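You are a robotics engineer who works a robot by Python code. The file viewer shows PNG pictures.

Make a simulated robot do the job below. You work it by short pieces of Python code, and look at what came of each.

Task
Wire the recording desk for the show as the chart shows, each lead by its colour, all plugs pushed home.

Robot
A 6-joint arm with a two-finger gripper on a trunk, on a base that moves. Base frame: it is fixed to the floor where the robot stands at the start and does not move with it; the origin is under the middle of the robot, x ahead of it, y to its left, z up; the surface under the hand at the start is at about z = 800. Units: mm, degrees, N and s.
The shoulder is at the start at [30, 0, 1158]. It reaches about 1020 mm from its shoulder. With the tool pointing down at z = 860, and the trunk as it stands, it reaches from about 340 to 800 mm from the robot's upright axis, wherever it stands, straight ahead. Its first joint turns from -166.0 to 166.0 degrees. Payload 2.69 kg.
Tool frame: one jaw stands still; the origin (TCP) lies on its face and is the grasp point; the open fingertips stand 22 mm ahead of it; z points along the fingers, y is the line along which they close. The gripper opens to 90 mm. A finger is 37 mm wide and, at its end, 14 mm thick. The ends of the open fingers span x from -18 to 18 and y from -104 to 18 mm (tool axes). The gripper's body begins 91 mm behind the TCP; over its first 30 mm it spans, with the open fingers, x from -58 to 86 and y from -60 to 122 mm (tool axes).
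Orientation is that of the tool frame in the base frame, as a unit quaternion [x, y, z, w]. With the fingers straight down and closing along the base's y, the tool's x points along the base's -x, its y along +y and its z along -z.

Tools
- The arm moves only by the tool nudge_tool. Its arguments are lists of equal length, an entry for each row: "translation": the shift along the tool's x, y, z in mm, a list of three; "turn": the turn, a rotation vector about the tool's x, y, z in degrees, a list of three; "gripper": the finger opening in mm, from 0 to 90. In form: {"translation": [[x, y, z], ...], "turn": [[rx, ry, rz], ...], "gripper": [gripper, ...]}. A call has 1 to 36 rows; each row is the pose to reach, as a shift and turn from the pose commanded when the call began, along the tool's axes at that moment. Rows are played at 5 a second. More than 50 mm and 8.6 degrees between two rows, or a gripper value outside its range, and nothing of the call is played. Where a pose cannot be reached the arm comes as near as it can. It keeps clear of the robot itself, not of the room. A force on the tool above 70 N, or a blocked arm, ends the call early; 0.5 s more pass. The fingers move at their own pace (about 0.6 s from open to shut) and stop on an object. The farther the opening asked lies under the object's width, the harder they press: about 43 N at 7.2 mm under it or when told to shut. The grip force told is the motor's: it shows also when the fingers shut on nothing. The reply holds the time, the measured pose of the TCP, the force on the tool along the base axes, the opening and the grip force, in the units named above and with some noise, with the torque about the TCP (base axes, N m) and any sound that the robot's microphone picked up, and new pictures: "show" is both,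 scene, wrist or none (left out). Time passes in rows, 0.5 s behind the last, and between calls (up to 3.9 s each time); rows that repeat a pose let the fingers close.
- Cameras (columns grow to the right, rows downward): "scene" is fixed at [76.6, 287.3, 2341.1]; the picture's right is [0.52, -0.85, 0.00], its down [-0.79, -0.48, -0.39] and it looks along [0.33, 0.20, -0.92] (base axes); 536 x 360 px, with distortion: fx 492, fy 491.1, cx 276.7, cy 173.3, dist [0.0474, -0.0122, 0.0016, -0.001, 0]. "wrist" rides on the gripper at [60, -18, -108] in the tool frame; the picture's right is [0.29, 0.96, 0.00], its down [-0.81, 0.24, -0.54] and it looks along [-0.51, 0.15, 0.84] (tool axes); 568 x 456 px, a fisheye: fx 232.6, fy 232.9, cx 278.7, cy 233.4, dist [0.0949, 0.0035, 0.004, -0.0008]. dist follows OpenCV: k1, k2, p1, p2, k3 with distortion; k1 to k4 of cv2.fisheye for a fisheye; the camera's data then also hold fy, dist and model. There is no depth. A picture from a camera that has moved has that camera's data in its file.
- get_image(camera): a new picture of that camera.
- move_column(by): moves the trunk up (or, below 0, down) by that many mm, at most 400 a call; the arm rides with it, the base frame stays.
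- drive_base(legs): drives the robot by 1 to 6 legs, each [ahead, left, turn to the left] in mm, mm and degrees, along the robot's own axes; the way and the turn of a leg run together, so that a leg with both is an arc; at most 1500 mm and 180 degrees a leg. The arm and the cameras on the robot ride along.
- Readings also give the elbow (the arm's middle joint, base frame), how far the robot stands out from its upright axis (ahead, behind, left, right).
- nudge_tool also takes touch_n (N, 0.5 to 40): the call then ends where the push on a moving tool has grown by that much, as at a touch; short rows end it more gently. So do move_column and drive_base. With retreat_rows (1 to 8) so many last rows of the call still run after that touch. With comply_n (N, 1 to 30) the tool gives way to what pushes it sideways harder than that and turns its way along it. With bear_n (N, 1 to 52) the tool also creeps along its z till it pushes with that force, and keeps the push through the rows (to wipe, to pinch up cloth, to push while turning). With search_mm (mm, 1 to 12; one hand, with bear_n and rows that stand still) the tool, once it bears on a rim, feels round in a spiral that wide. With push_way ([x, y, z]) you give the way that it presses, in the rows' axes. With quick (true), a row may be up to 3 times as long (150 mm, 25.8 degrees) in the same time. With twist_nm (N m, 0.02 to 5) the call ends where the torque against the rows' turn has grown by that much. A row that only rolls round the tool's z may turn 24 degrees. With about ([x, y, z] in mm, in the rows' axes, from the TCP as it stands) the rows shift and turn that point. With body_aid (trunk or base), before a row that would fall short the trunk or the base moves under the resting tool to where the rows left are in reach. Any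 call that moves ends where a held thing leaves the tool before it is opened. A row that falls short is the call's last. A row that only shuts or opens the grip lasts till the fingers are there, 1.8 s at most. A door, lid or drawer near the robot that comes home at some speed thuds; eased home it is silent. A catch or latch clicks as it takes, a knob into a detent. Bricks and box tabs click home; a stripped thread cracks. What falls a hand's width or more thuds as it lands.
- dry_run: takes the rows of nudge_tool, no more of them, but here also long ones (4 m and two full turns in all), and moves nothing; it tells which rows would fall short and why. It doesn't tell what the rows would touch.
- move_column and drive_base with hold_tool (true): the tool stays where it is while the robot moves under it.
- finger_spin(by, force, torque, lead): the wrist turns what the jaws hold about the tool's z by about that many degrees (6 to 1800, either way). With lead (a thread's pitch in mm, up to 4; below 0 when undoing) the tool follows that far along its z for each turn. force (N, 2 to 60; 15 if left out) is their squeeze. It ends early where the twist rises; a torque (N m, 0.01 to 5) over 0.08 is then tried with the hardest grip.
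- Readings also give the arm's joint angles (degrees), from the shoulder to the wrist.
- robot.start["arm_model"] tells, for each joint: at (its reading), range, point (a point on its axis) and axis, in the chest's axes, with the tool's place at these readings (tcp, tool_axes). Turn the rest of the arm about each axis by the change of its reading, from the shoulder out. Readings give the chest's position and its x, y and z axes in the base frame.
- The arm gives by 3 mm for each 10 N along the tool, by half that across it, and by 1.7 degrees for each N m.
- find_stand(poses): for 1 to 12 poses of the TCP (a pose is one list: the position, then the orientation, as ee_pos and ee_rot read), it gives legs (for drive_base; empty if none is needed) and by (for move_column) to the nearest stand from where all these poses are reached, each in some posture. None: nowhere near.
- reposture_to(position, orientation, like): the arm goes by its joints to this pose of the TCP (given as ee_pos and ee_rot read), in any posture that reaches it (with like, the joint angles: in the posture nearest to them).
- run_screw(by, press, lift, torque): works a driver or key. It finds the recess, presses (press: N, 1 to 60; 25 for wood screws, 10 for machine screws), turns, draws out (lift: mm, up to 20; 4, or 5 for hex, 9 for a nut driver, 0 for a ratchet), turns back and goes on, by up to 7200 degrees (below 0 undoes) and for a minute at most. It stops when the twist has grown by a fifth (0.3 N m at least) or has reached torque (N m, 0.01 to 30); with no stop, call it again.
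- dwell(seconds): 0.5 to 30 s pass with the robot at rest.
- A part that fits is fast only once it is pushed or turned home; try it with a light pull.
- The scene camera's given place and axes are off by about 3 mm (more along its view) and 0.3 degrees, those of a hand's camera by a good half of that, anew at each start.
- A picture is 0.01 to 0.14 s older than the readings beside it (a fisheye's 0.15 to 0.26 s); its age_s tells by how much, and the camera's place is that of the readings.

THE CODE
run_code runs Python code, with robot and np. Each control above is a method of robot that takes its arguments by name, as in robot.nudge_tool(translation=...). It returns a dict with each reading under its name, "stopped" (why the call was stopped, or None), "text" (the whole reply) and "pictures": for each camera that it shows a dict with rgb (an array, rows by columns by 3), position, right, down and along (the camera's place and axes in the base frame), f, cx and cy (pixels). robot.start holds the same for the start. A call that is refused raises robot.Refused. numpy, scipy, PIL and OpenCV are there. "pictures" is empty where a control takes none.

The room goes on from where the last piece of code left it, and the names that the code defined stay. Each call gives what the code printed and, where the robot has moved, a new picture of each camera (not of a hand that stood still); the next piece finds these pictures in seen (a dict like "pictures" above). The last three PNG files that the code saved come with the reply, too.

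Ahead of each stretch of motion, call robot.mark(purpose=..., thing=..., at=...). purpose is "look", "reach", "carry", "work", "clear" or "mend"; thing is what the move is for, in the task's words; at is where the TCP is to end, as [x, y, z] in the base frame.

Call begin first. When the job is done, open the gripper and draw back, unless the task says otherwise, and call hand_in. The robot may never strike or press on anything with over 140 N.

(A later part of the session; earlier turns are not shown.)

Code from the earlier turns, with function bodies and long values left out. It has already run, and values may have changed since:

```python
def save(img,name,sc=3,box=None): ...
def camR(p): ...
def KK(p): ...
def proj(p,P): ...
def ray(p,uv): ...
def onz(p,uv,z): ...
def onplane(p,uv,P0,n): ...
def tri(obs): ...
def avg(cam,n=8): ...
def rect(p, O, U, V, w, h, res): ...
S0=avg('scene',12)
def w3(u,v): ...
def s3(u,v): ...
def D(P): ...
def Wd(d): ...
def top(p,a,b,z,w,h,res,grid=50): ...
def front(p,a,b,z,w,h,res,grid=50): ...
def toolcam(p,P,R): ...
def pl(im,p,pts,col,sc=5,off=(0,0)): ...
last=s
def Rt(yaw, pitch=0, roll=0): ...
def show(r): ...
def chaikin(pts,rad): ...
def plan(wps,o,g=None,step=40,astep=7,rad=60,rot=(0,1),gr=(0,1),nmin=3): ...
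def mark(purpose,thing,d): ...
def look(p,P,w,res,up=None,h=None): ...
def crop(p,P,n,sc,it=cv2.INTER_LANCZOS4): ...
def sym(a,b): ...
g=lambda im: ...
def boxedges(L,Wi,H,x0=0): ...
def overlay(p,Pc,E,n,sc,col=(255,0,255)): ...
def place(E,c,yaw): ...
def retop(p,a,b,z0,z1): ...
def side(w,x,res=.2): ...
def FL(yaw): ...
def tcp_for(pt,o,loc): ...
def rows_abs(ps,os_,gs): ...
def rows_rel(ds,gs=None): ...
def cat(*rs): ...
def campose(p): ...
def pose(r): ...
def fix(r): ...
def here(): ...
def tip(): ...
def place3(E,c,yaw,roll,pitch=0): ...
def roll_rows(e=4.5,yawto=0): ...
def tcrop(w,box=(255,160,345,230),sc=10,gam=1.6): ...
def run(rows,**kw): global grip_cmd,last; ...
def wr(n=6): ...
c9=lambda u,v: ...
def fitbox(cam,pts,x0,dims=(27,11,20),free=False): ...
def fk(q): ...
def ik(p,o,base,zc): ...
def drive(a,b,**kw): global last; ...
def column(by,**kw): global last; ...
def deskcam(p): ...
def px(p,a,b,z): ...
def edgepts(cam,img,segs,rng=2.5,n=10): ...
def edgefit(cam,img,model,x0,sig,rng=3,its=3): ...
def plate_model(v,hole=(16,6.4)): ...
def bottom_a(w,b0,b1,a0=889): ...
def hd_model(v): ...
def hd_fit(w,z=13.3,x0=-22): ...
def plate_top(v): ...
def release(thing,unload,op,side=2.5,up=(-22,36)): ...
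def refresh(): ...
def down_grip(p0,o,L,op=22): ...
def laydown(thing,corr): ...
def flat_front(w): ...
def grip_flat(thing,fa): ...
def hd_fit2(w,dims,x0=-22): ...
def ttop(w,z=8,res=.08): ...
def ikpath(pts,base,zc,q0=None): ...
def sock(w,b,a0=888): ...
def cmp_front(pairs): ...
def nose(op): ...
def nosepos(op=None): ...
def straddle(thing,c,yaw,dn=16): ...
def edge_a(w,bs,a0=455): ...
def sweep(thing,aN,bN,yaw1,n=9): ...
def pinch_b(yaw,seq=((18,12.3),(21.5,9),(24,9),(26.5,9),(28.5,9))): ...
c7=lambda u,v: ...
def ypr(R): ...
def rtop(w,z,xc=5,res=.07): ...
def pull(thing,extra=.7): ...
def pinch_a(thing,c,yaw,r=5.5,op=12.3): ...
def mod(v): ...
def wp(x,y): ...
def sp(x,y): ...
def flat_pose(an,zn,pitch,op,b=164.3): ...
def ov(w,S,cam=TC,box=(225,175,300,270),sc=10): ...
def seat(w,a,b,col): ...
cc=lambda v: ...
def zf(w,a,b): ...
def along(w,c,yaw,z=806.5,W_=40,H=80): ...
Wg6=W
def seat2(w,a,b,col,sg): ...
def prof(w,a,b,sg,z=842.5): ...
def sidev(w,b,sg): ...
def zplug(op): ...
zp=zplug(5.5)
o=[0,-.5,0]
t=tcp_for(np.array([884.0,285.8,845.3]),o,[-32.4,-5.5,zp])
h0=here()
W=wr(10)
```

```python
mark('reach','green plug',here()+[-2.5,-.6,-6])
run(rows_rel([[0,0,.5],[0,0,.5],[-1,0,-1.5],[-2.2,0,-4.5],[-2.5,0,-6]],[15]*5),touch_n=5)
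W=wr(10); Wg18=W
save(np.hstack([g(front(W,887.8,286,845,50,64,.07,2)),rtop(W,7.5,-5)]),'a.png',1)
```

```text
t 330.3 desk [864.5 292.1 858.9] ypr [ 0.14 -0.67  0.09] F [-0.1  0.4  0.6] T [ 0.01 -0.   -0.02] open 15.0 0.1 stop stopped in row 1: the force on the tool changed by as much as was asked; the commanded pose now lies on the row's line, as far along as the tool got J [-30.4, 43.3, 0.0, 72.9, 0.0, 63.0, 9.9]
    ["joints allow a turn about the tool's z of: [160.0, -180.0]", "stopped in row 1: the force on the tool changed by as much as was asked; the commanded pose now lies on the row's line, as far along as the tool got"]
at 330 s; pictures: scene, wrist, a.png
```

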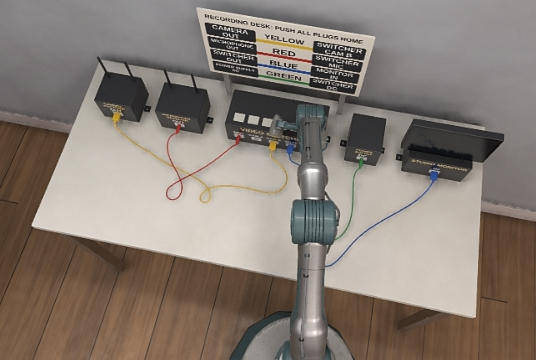

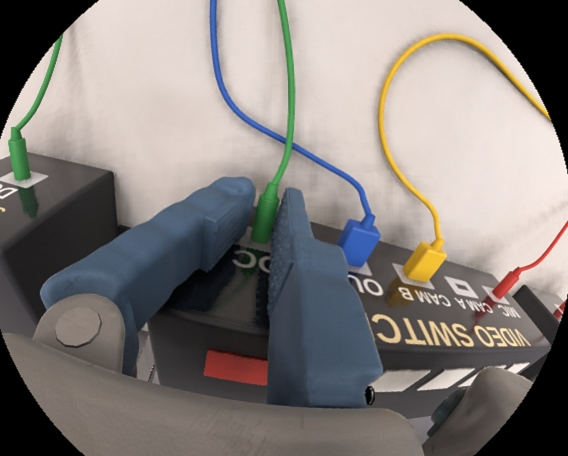

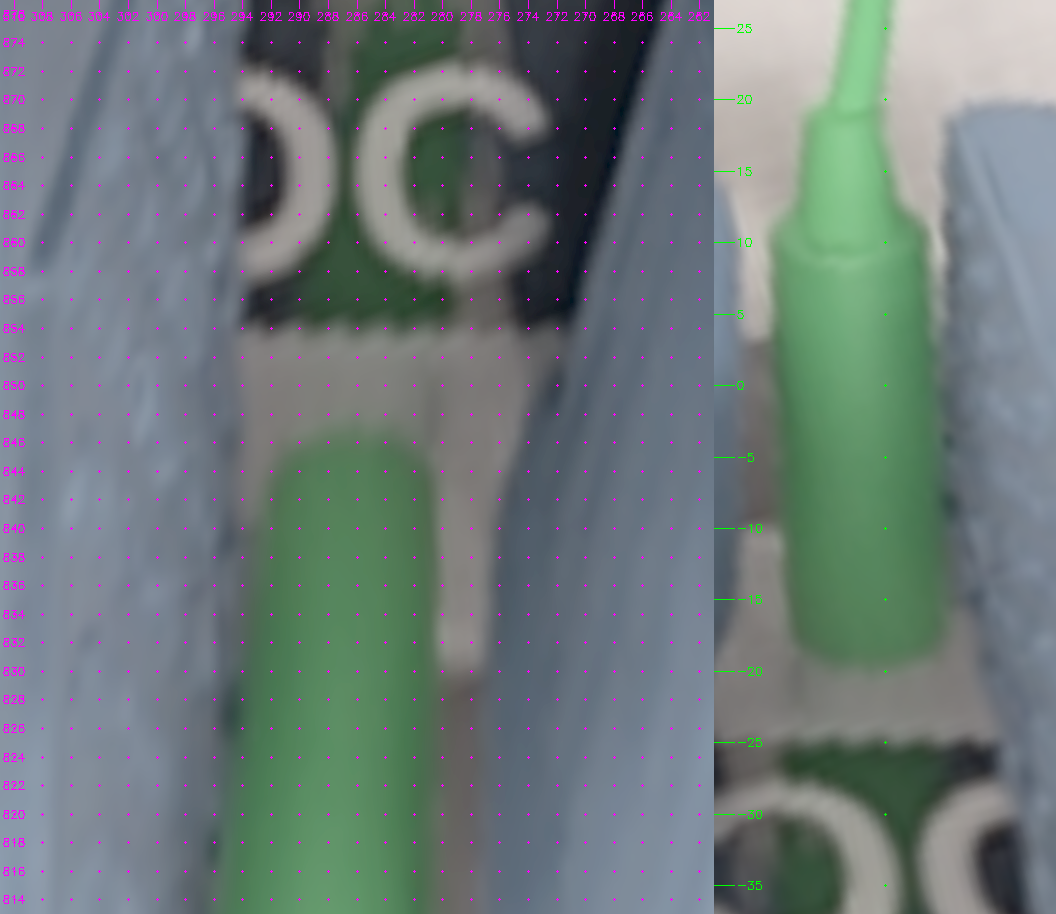

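```python
d=np.array([-3.6,-.5,-6])
run(rows_rel([[-1.5,0,-1],[-3,0,-3.8],d,d,d],[15,15,15,0,0]))
mark('work','green plug',here())
run(rows_rel([[x,0,0] for x in np.arange(1.2,7.3,1.2)]),touch_n=17)
Wg19=wr(8)
pull('green plug',1.3)
W=wr(10); Wg20=W
save(np.hstack([g(front(x,887.8,286,845,40,64,.08,2)) for x in(Wg18,Wg19,W)]),'a.png',1)
```

```text
resid [1.6 0.3 0.4] [0.3 0.5 0.5]
t 331.8 desk [861.2 291.8 853.1] ypr [ 0.19 -0.67  0.08] F [ 0.2  1.8 -0.1] T [ 0.04 -0.    0.1 ] open 9.7 43.4 stop None J [-30.3, 43.0, 0.0, 74.2, 0.0, 61.9, 9.7]
    ['mean force: [-0.6, 2.37, 1.14]', "joints allow a turn about the tool's z of: [160.0, -180.0]"]
t 333.7 desk [861.7 291.8 853.8] ypr [ 0.16 -0.34  0.07] F [-3.5  2.9  3.4] T [0.01 0.03 0.04] open 9.7 43.0 stop stopped in row 6: the force on the tool changed by as much as was asked; the commanded pose now lies on the row's line, as far along as the tool got J [-30.3, 43.4, 0.0, 73.6, 0.1, 62.5, 9.7]
    ["joints allow a turn about the tool's z of: [160.0, -180.0]", "stopped in row 6: the force on the tool changed by as much as was asked; the commanded pose now lies on the row's line, as far along as the tool got"]
  resid [ 2.7 -0.4 -0.2] [ 2.3  0.5 -0.4]
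t 334.6 desk [860.  291.8 853.7] ypr [ 0.18 -0.49  0.11] F [4.6 1.3 1. ] T [ 0.02 -0.03  0.09] open 9.7 42.6 stop None J [-30.4, 43.0, 0.0, 74.2, 0.0, 62.0, 9.8]
    ["joints allow a turn about the tool's z of: [160.0, -180.0]"]
at 335 s; pictures: scene, wrist, a.png
```

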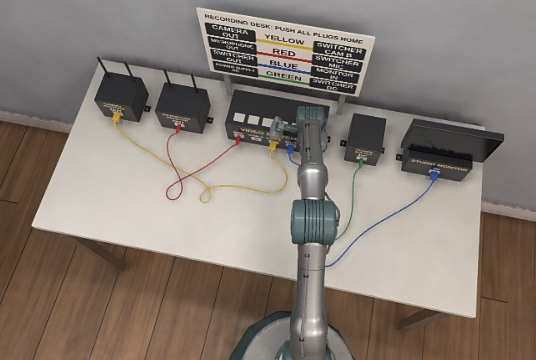

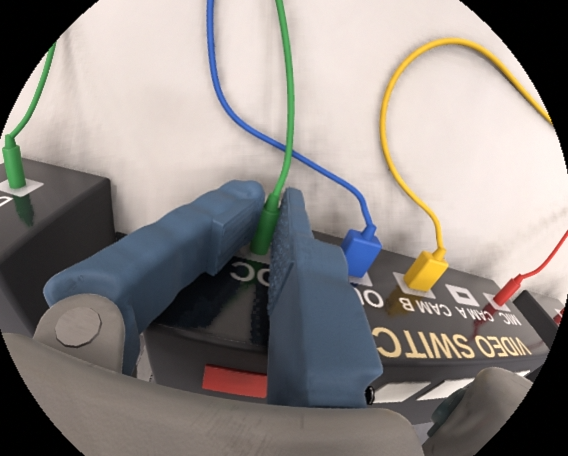

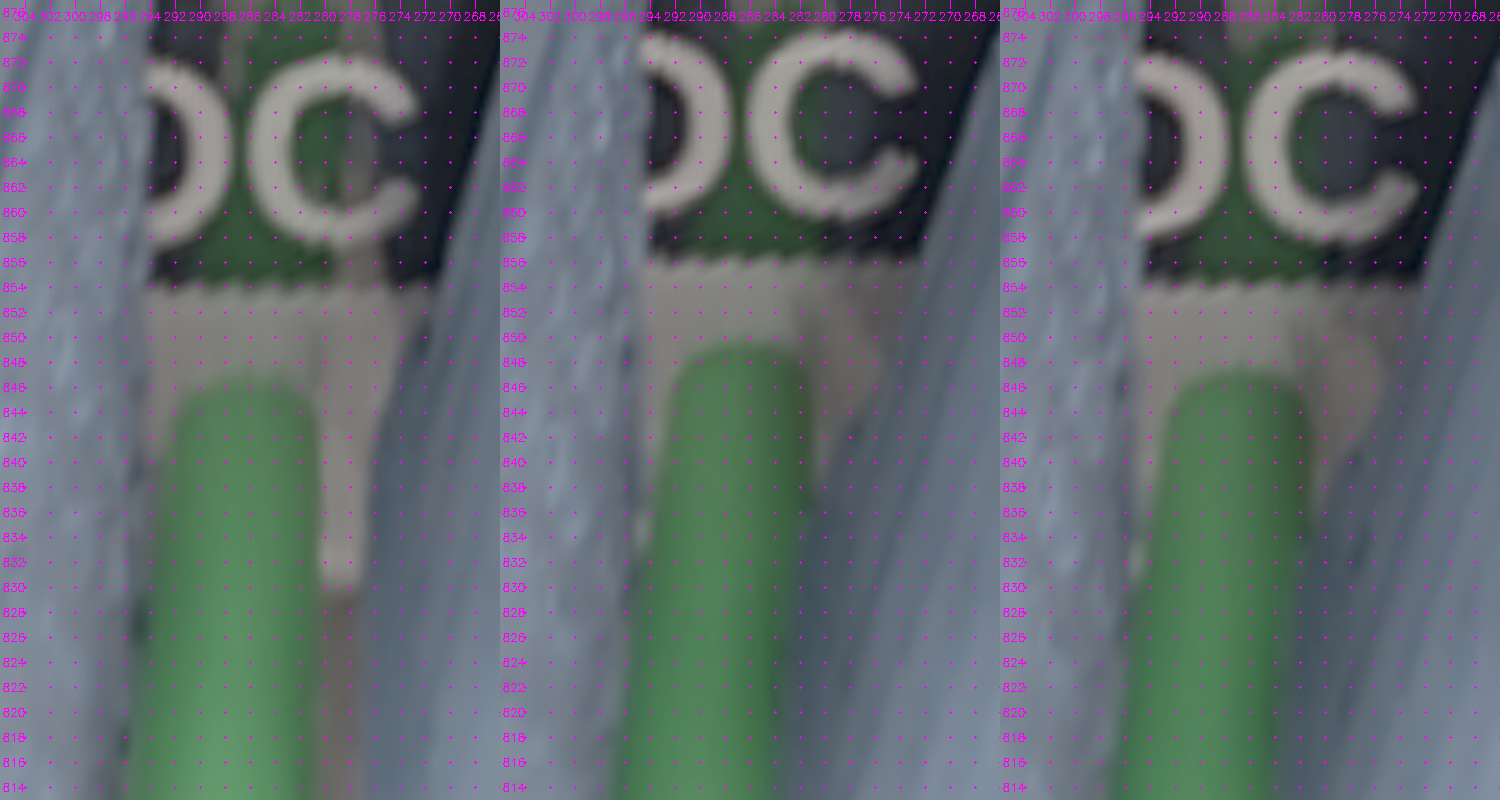

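```python
release('green plug',[.9,.3,0],22,up=(-22,40))
Wf0=wr(12)
mark('clear','green plug',[720,300,985])
run(plan([[720,300,985]],[0,0,0],70,step=35))
W=wr(12); Wf=W; S=avg('scene',12)
save(S['rgb'],'a.png',3,(40,0,520,300))
rowA=np.hstack([g(front(Wf0,887.6,b,850,70,60,.2,0)) for b in(530,408,347,286,106)])
rowB=np.hstack([g(front(W,887.6,b,850,70,60,.2,0)) for b in(530,408,347,286,106)])
save(np.vstack([rowA,rowB]),'b.png',1)
save(np.vstack([top(S0,850,400,805,1500,500,1.0,100),top(S,850,400,805,1500,500,1.0,100)]),'c.png',1)
```

```text
resid [ 1.7  1.  -2.1] [ 0.   0.8 -1.4]
t 336.7 desk [839.2 294.9 893.1] ypr [ 0.18 -0.54  0.08] F [ 0.5 -0.8  0.9] T [0.03 0.03 0.03] open 21.6 0.1 stop None J [-31.1, 37.9, 0.0, 77.3, 0.0, 64.0, 10.5]
    ["joints allow a turn about the tool's z of: [160.0, -180.0]"]
  resid [-1.  -0.3 -1.7] [-2.3  0.3 -0.8]
t 338.7 desk [719.4 300.  984.6] ypr [-0.08  0.03 -0.16] F [ 0.2 -0.2 -0.8] T [-0.01  0.01  0.01] open 70.0 0.2 stop None J [-34.1, 17.9, 0.0, 95.1, -0.3, 66.9, 14.1]
    ["joints allow a turn about the tool's z of: [150.0, -180.0]"]
at 339 s; pictures: scene, wrist, a.png, b.png, c.png
```

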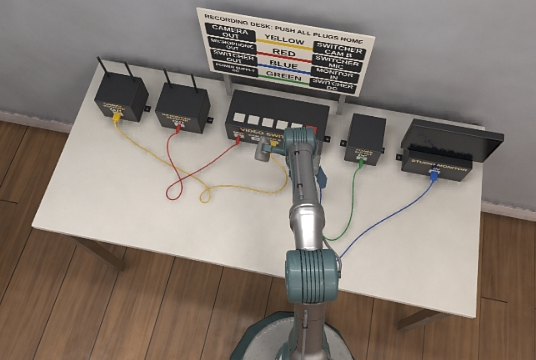

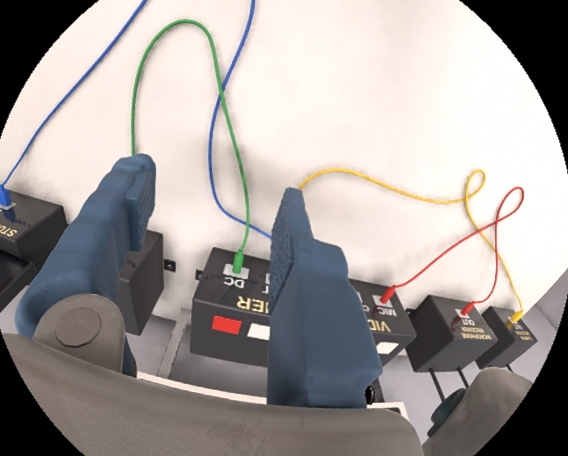

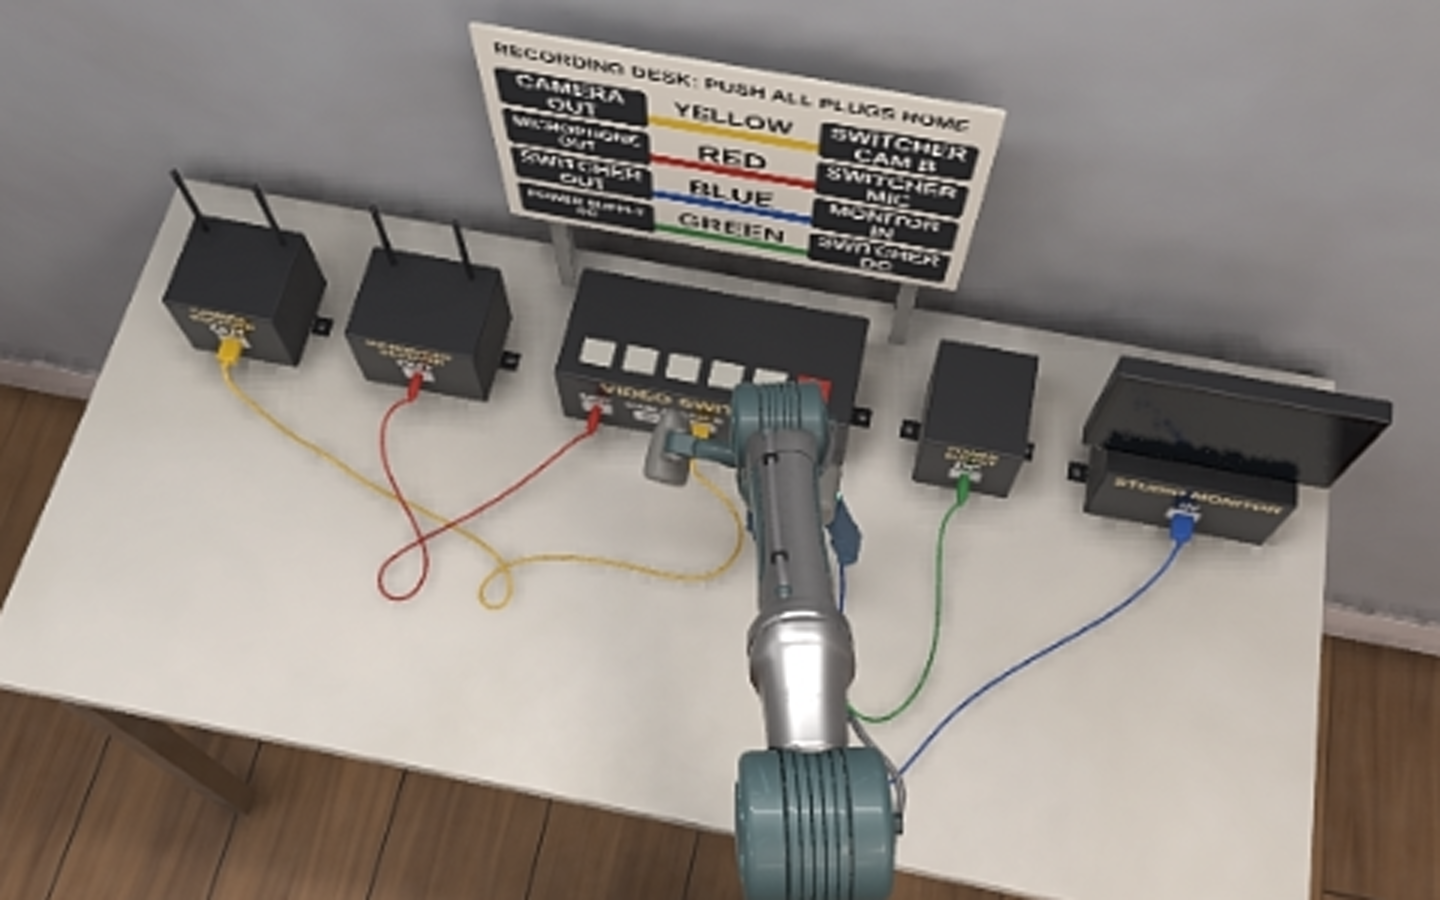

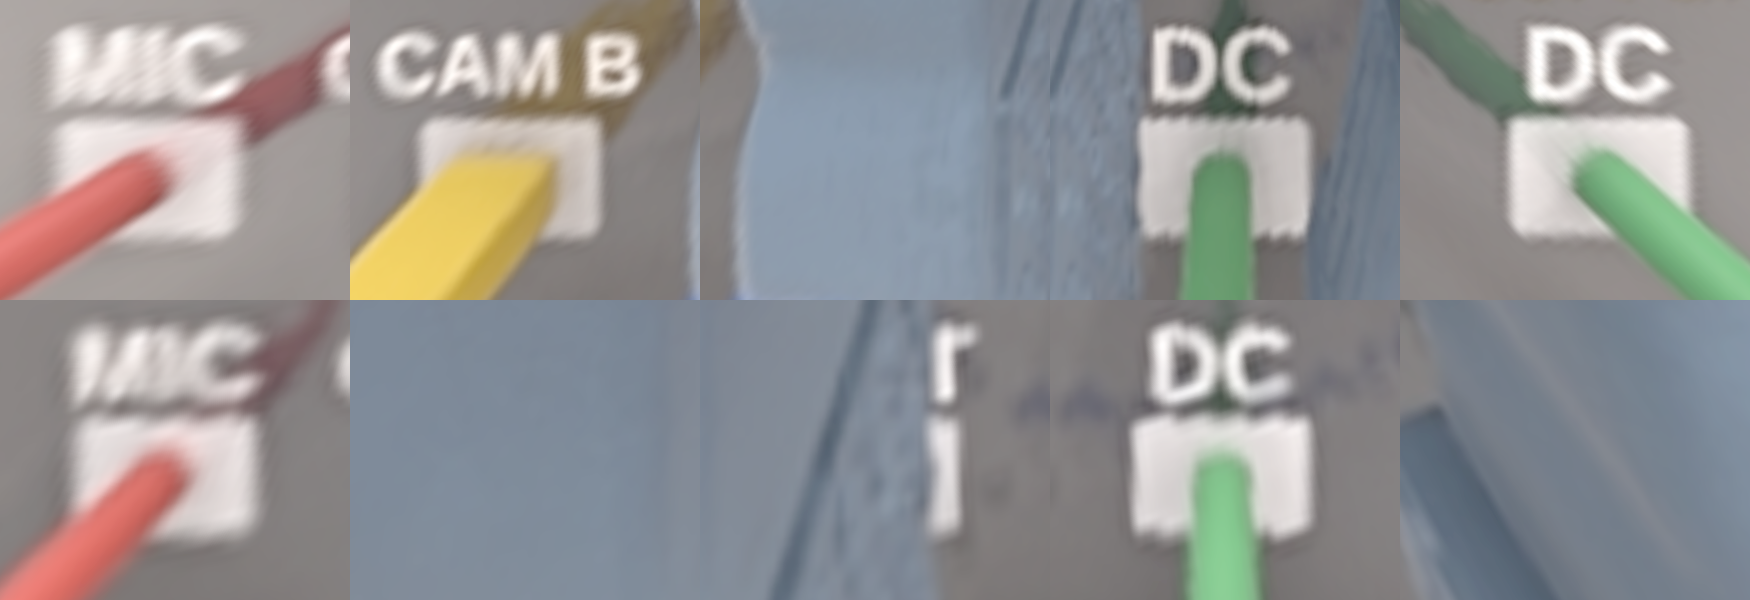

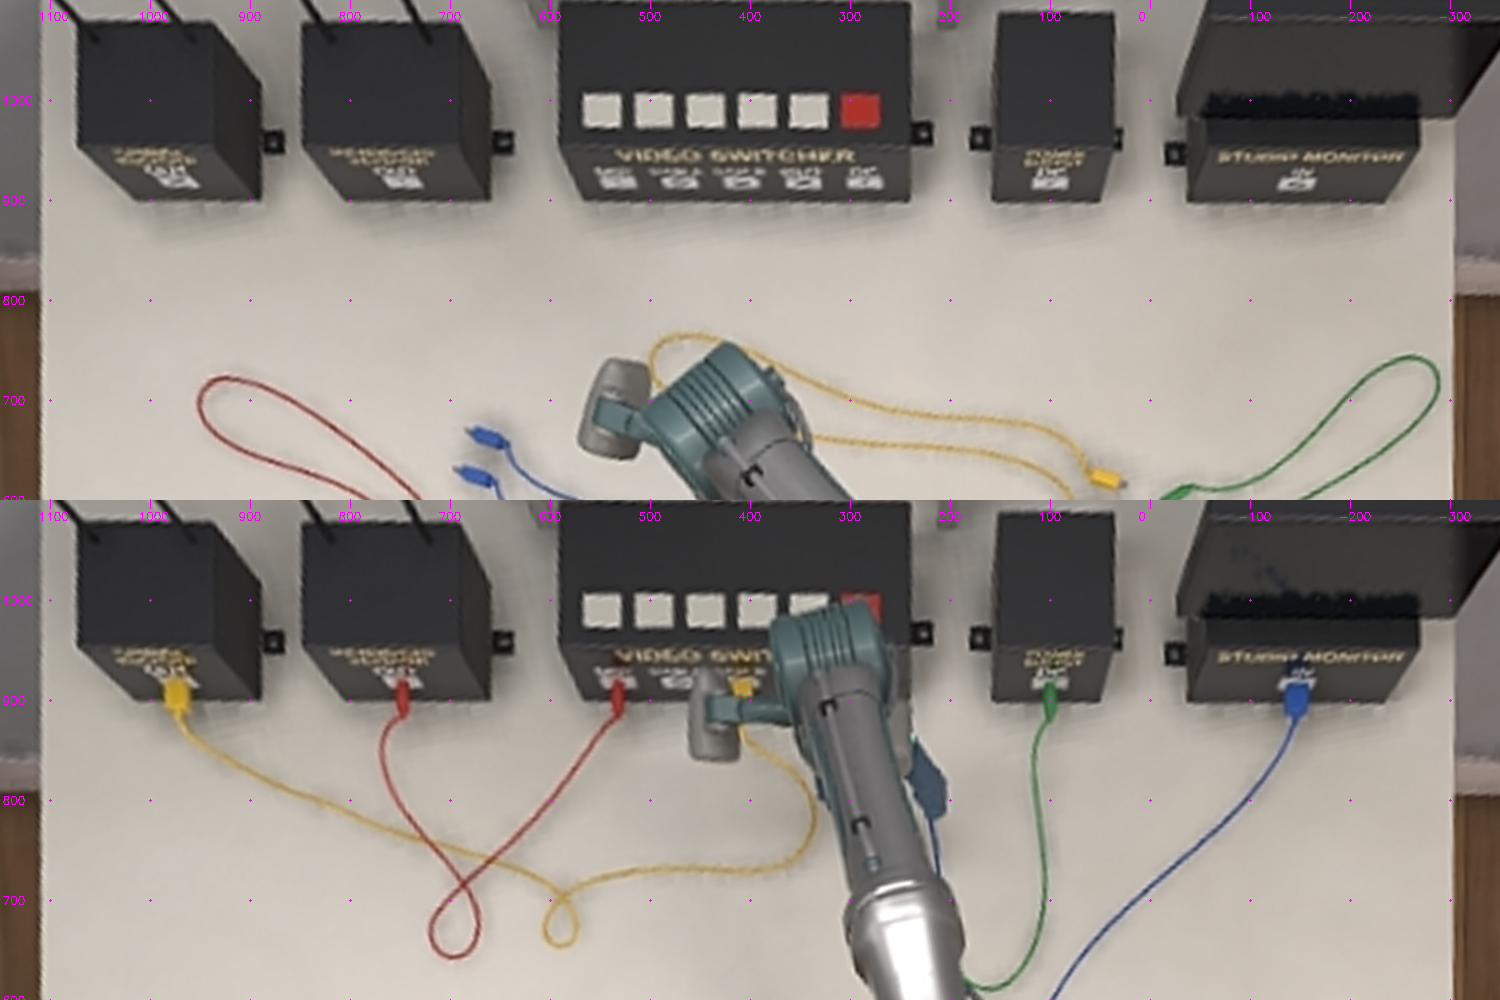

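Request:
hand_in()

```text
Handed in.
```

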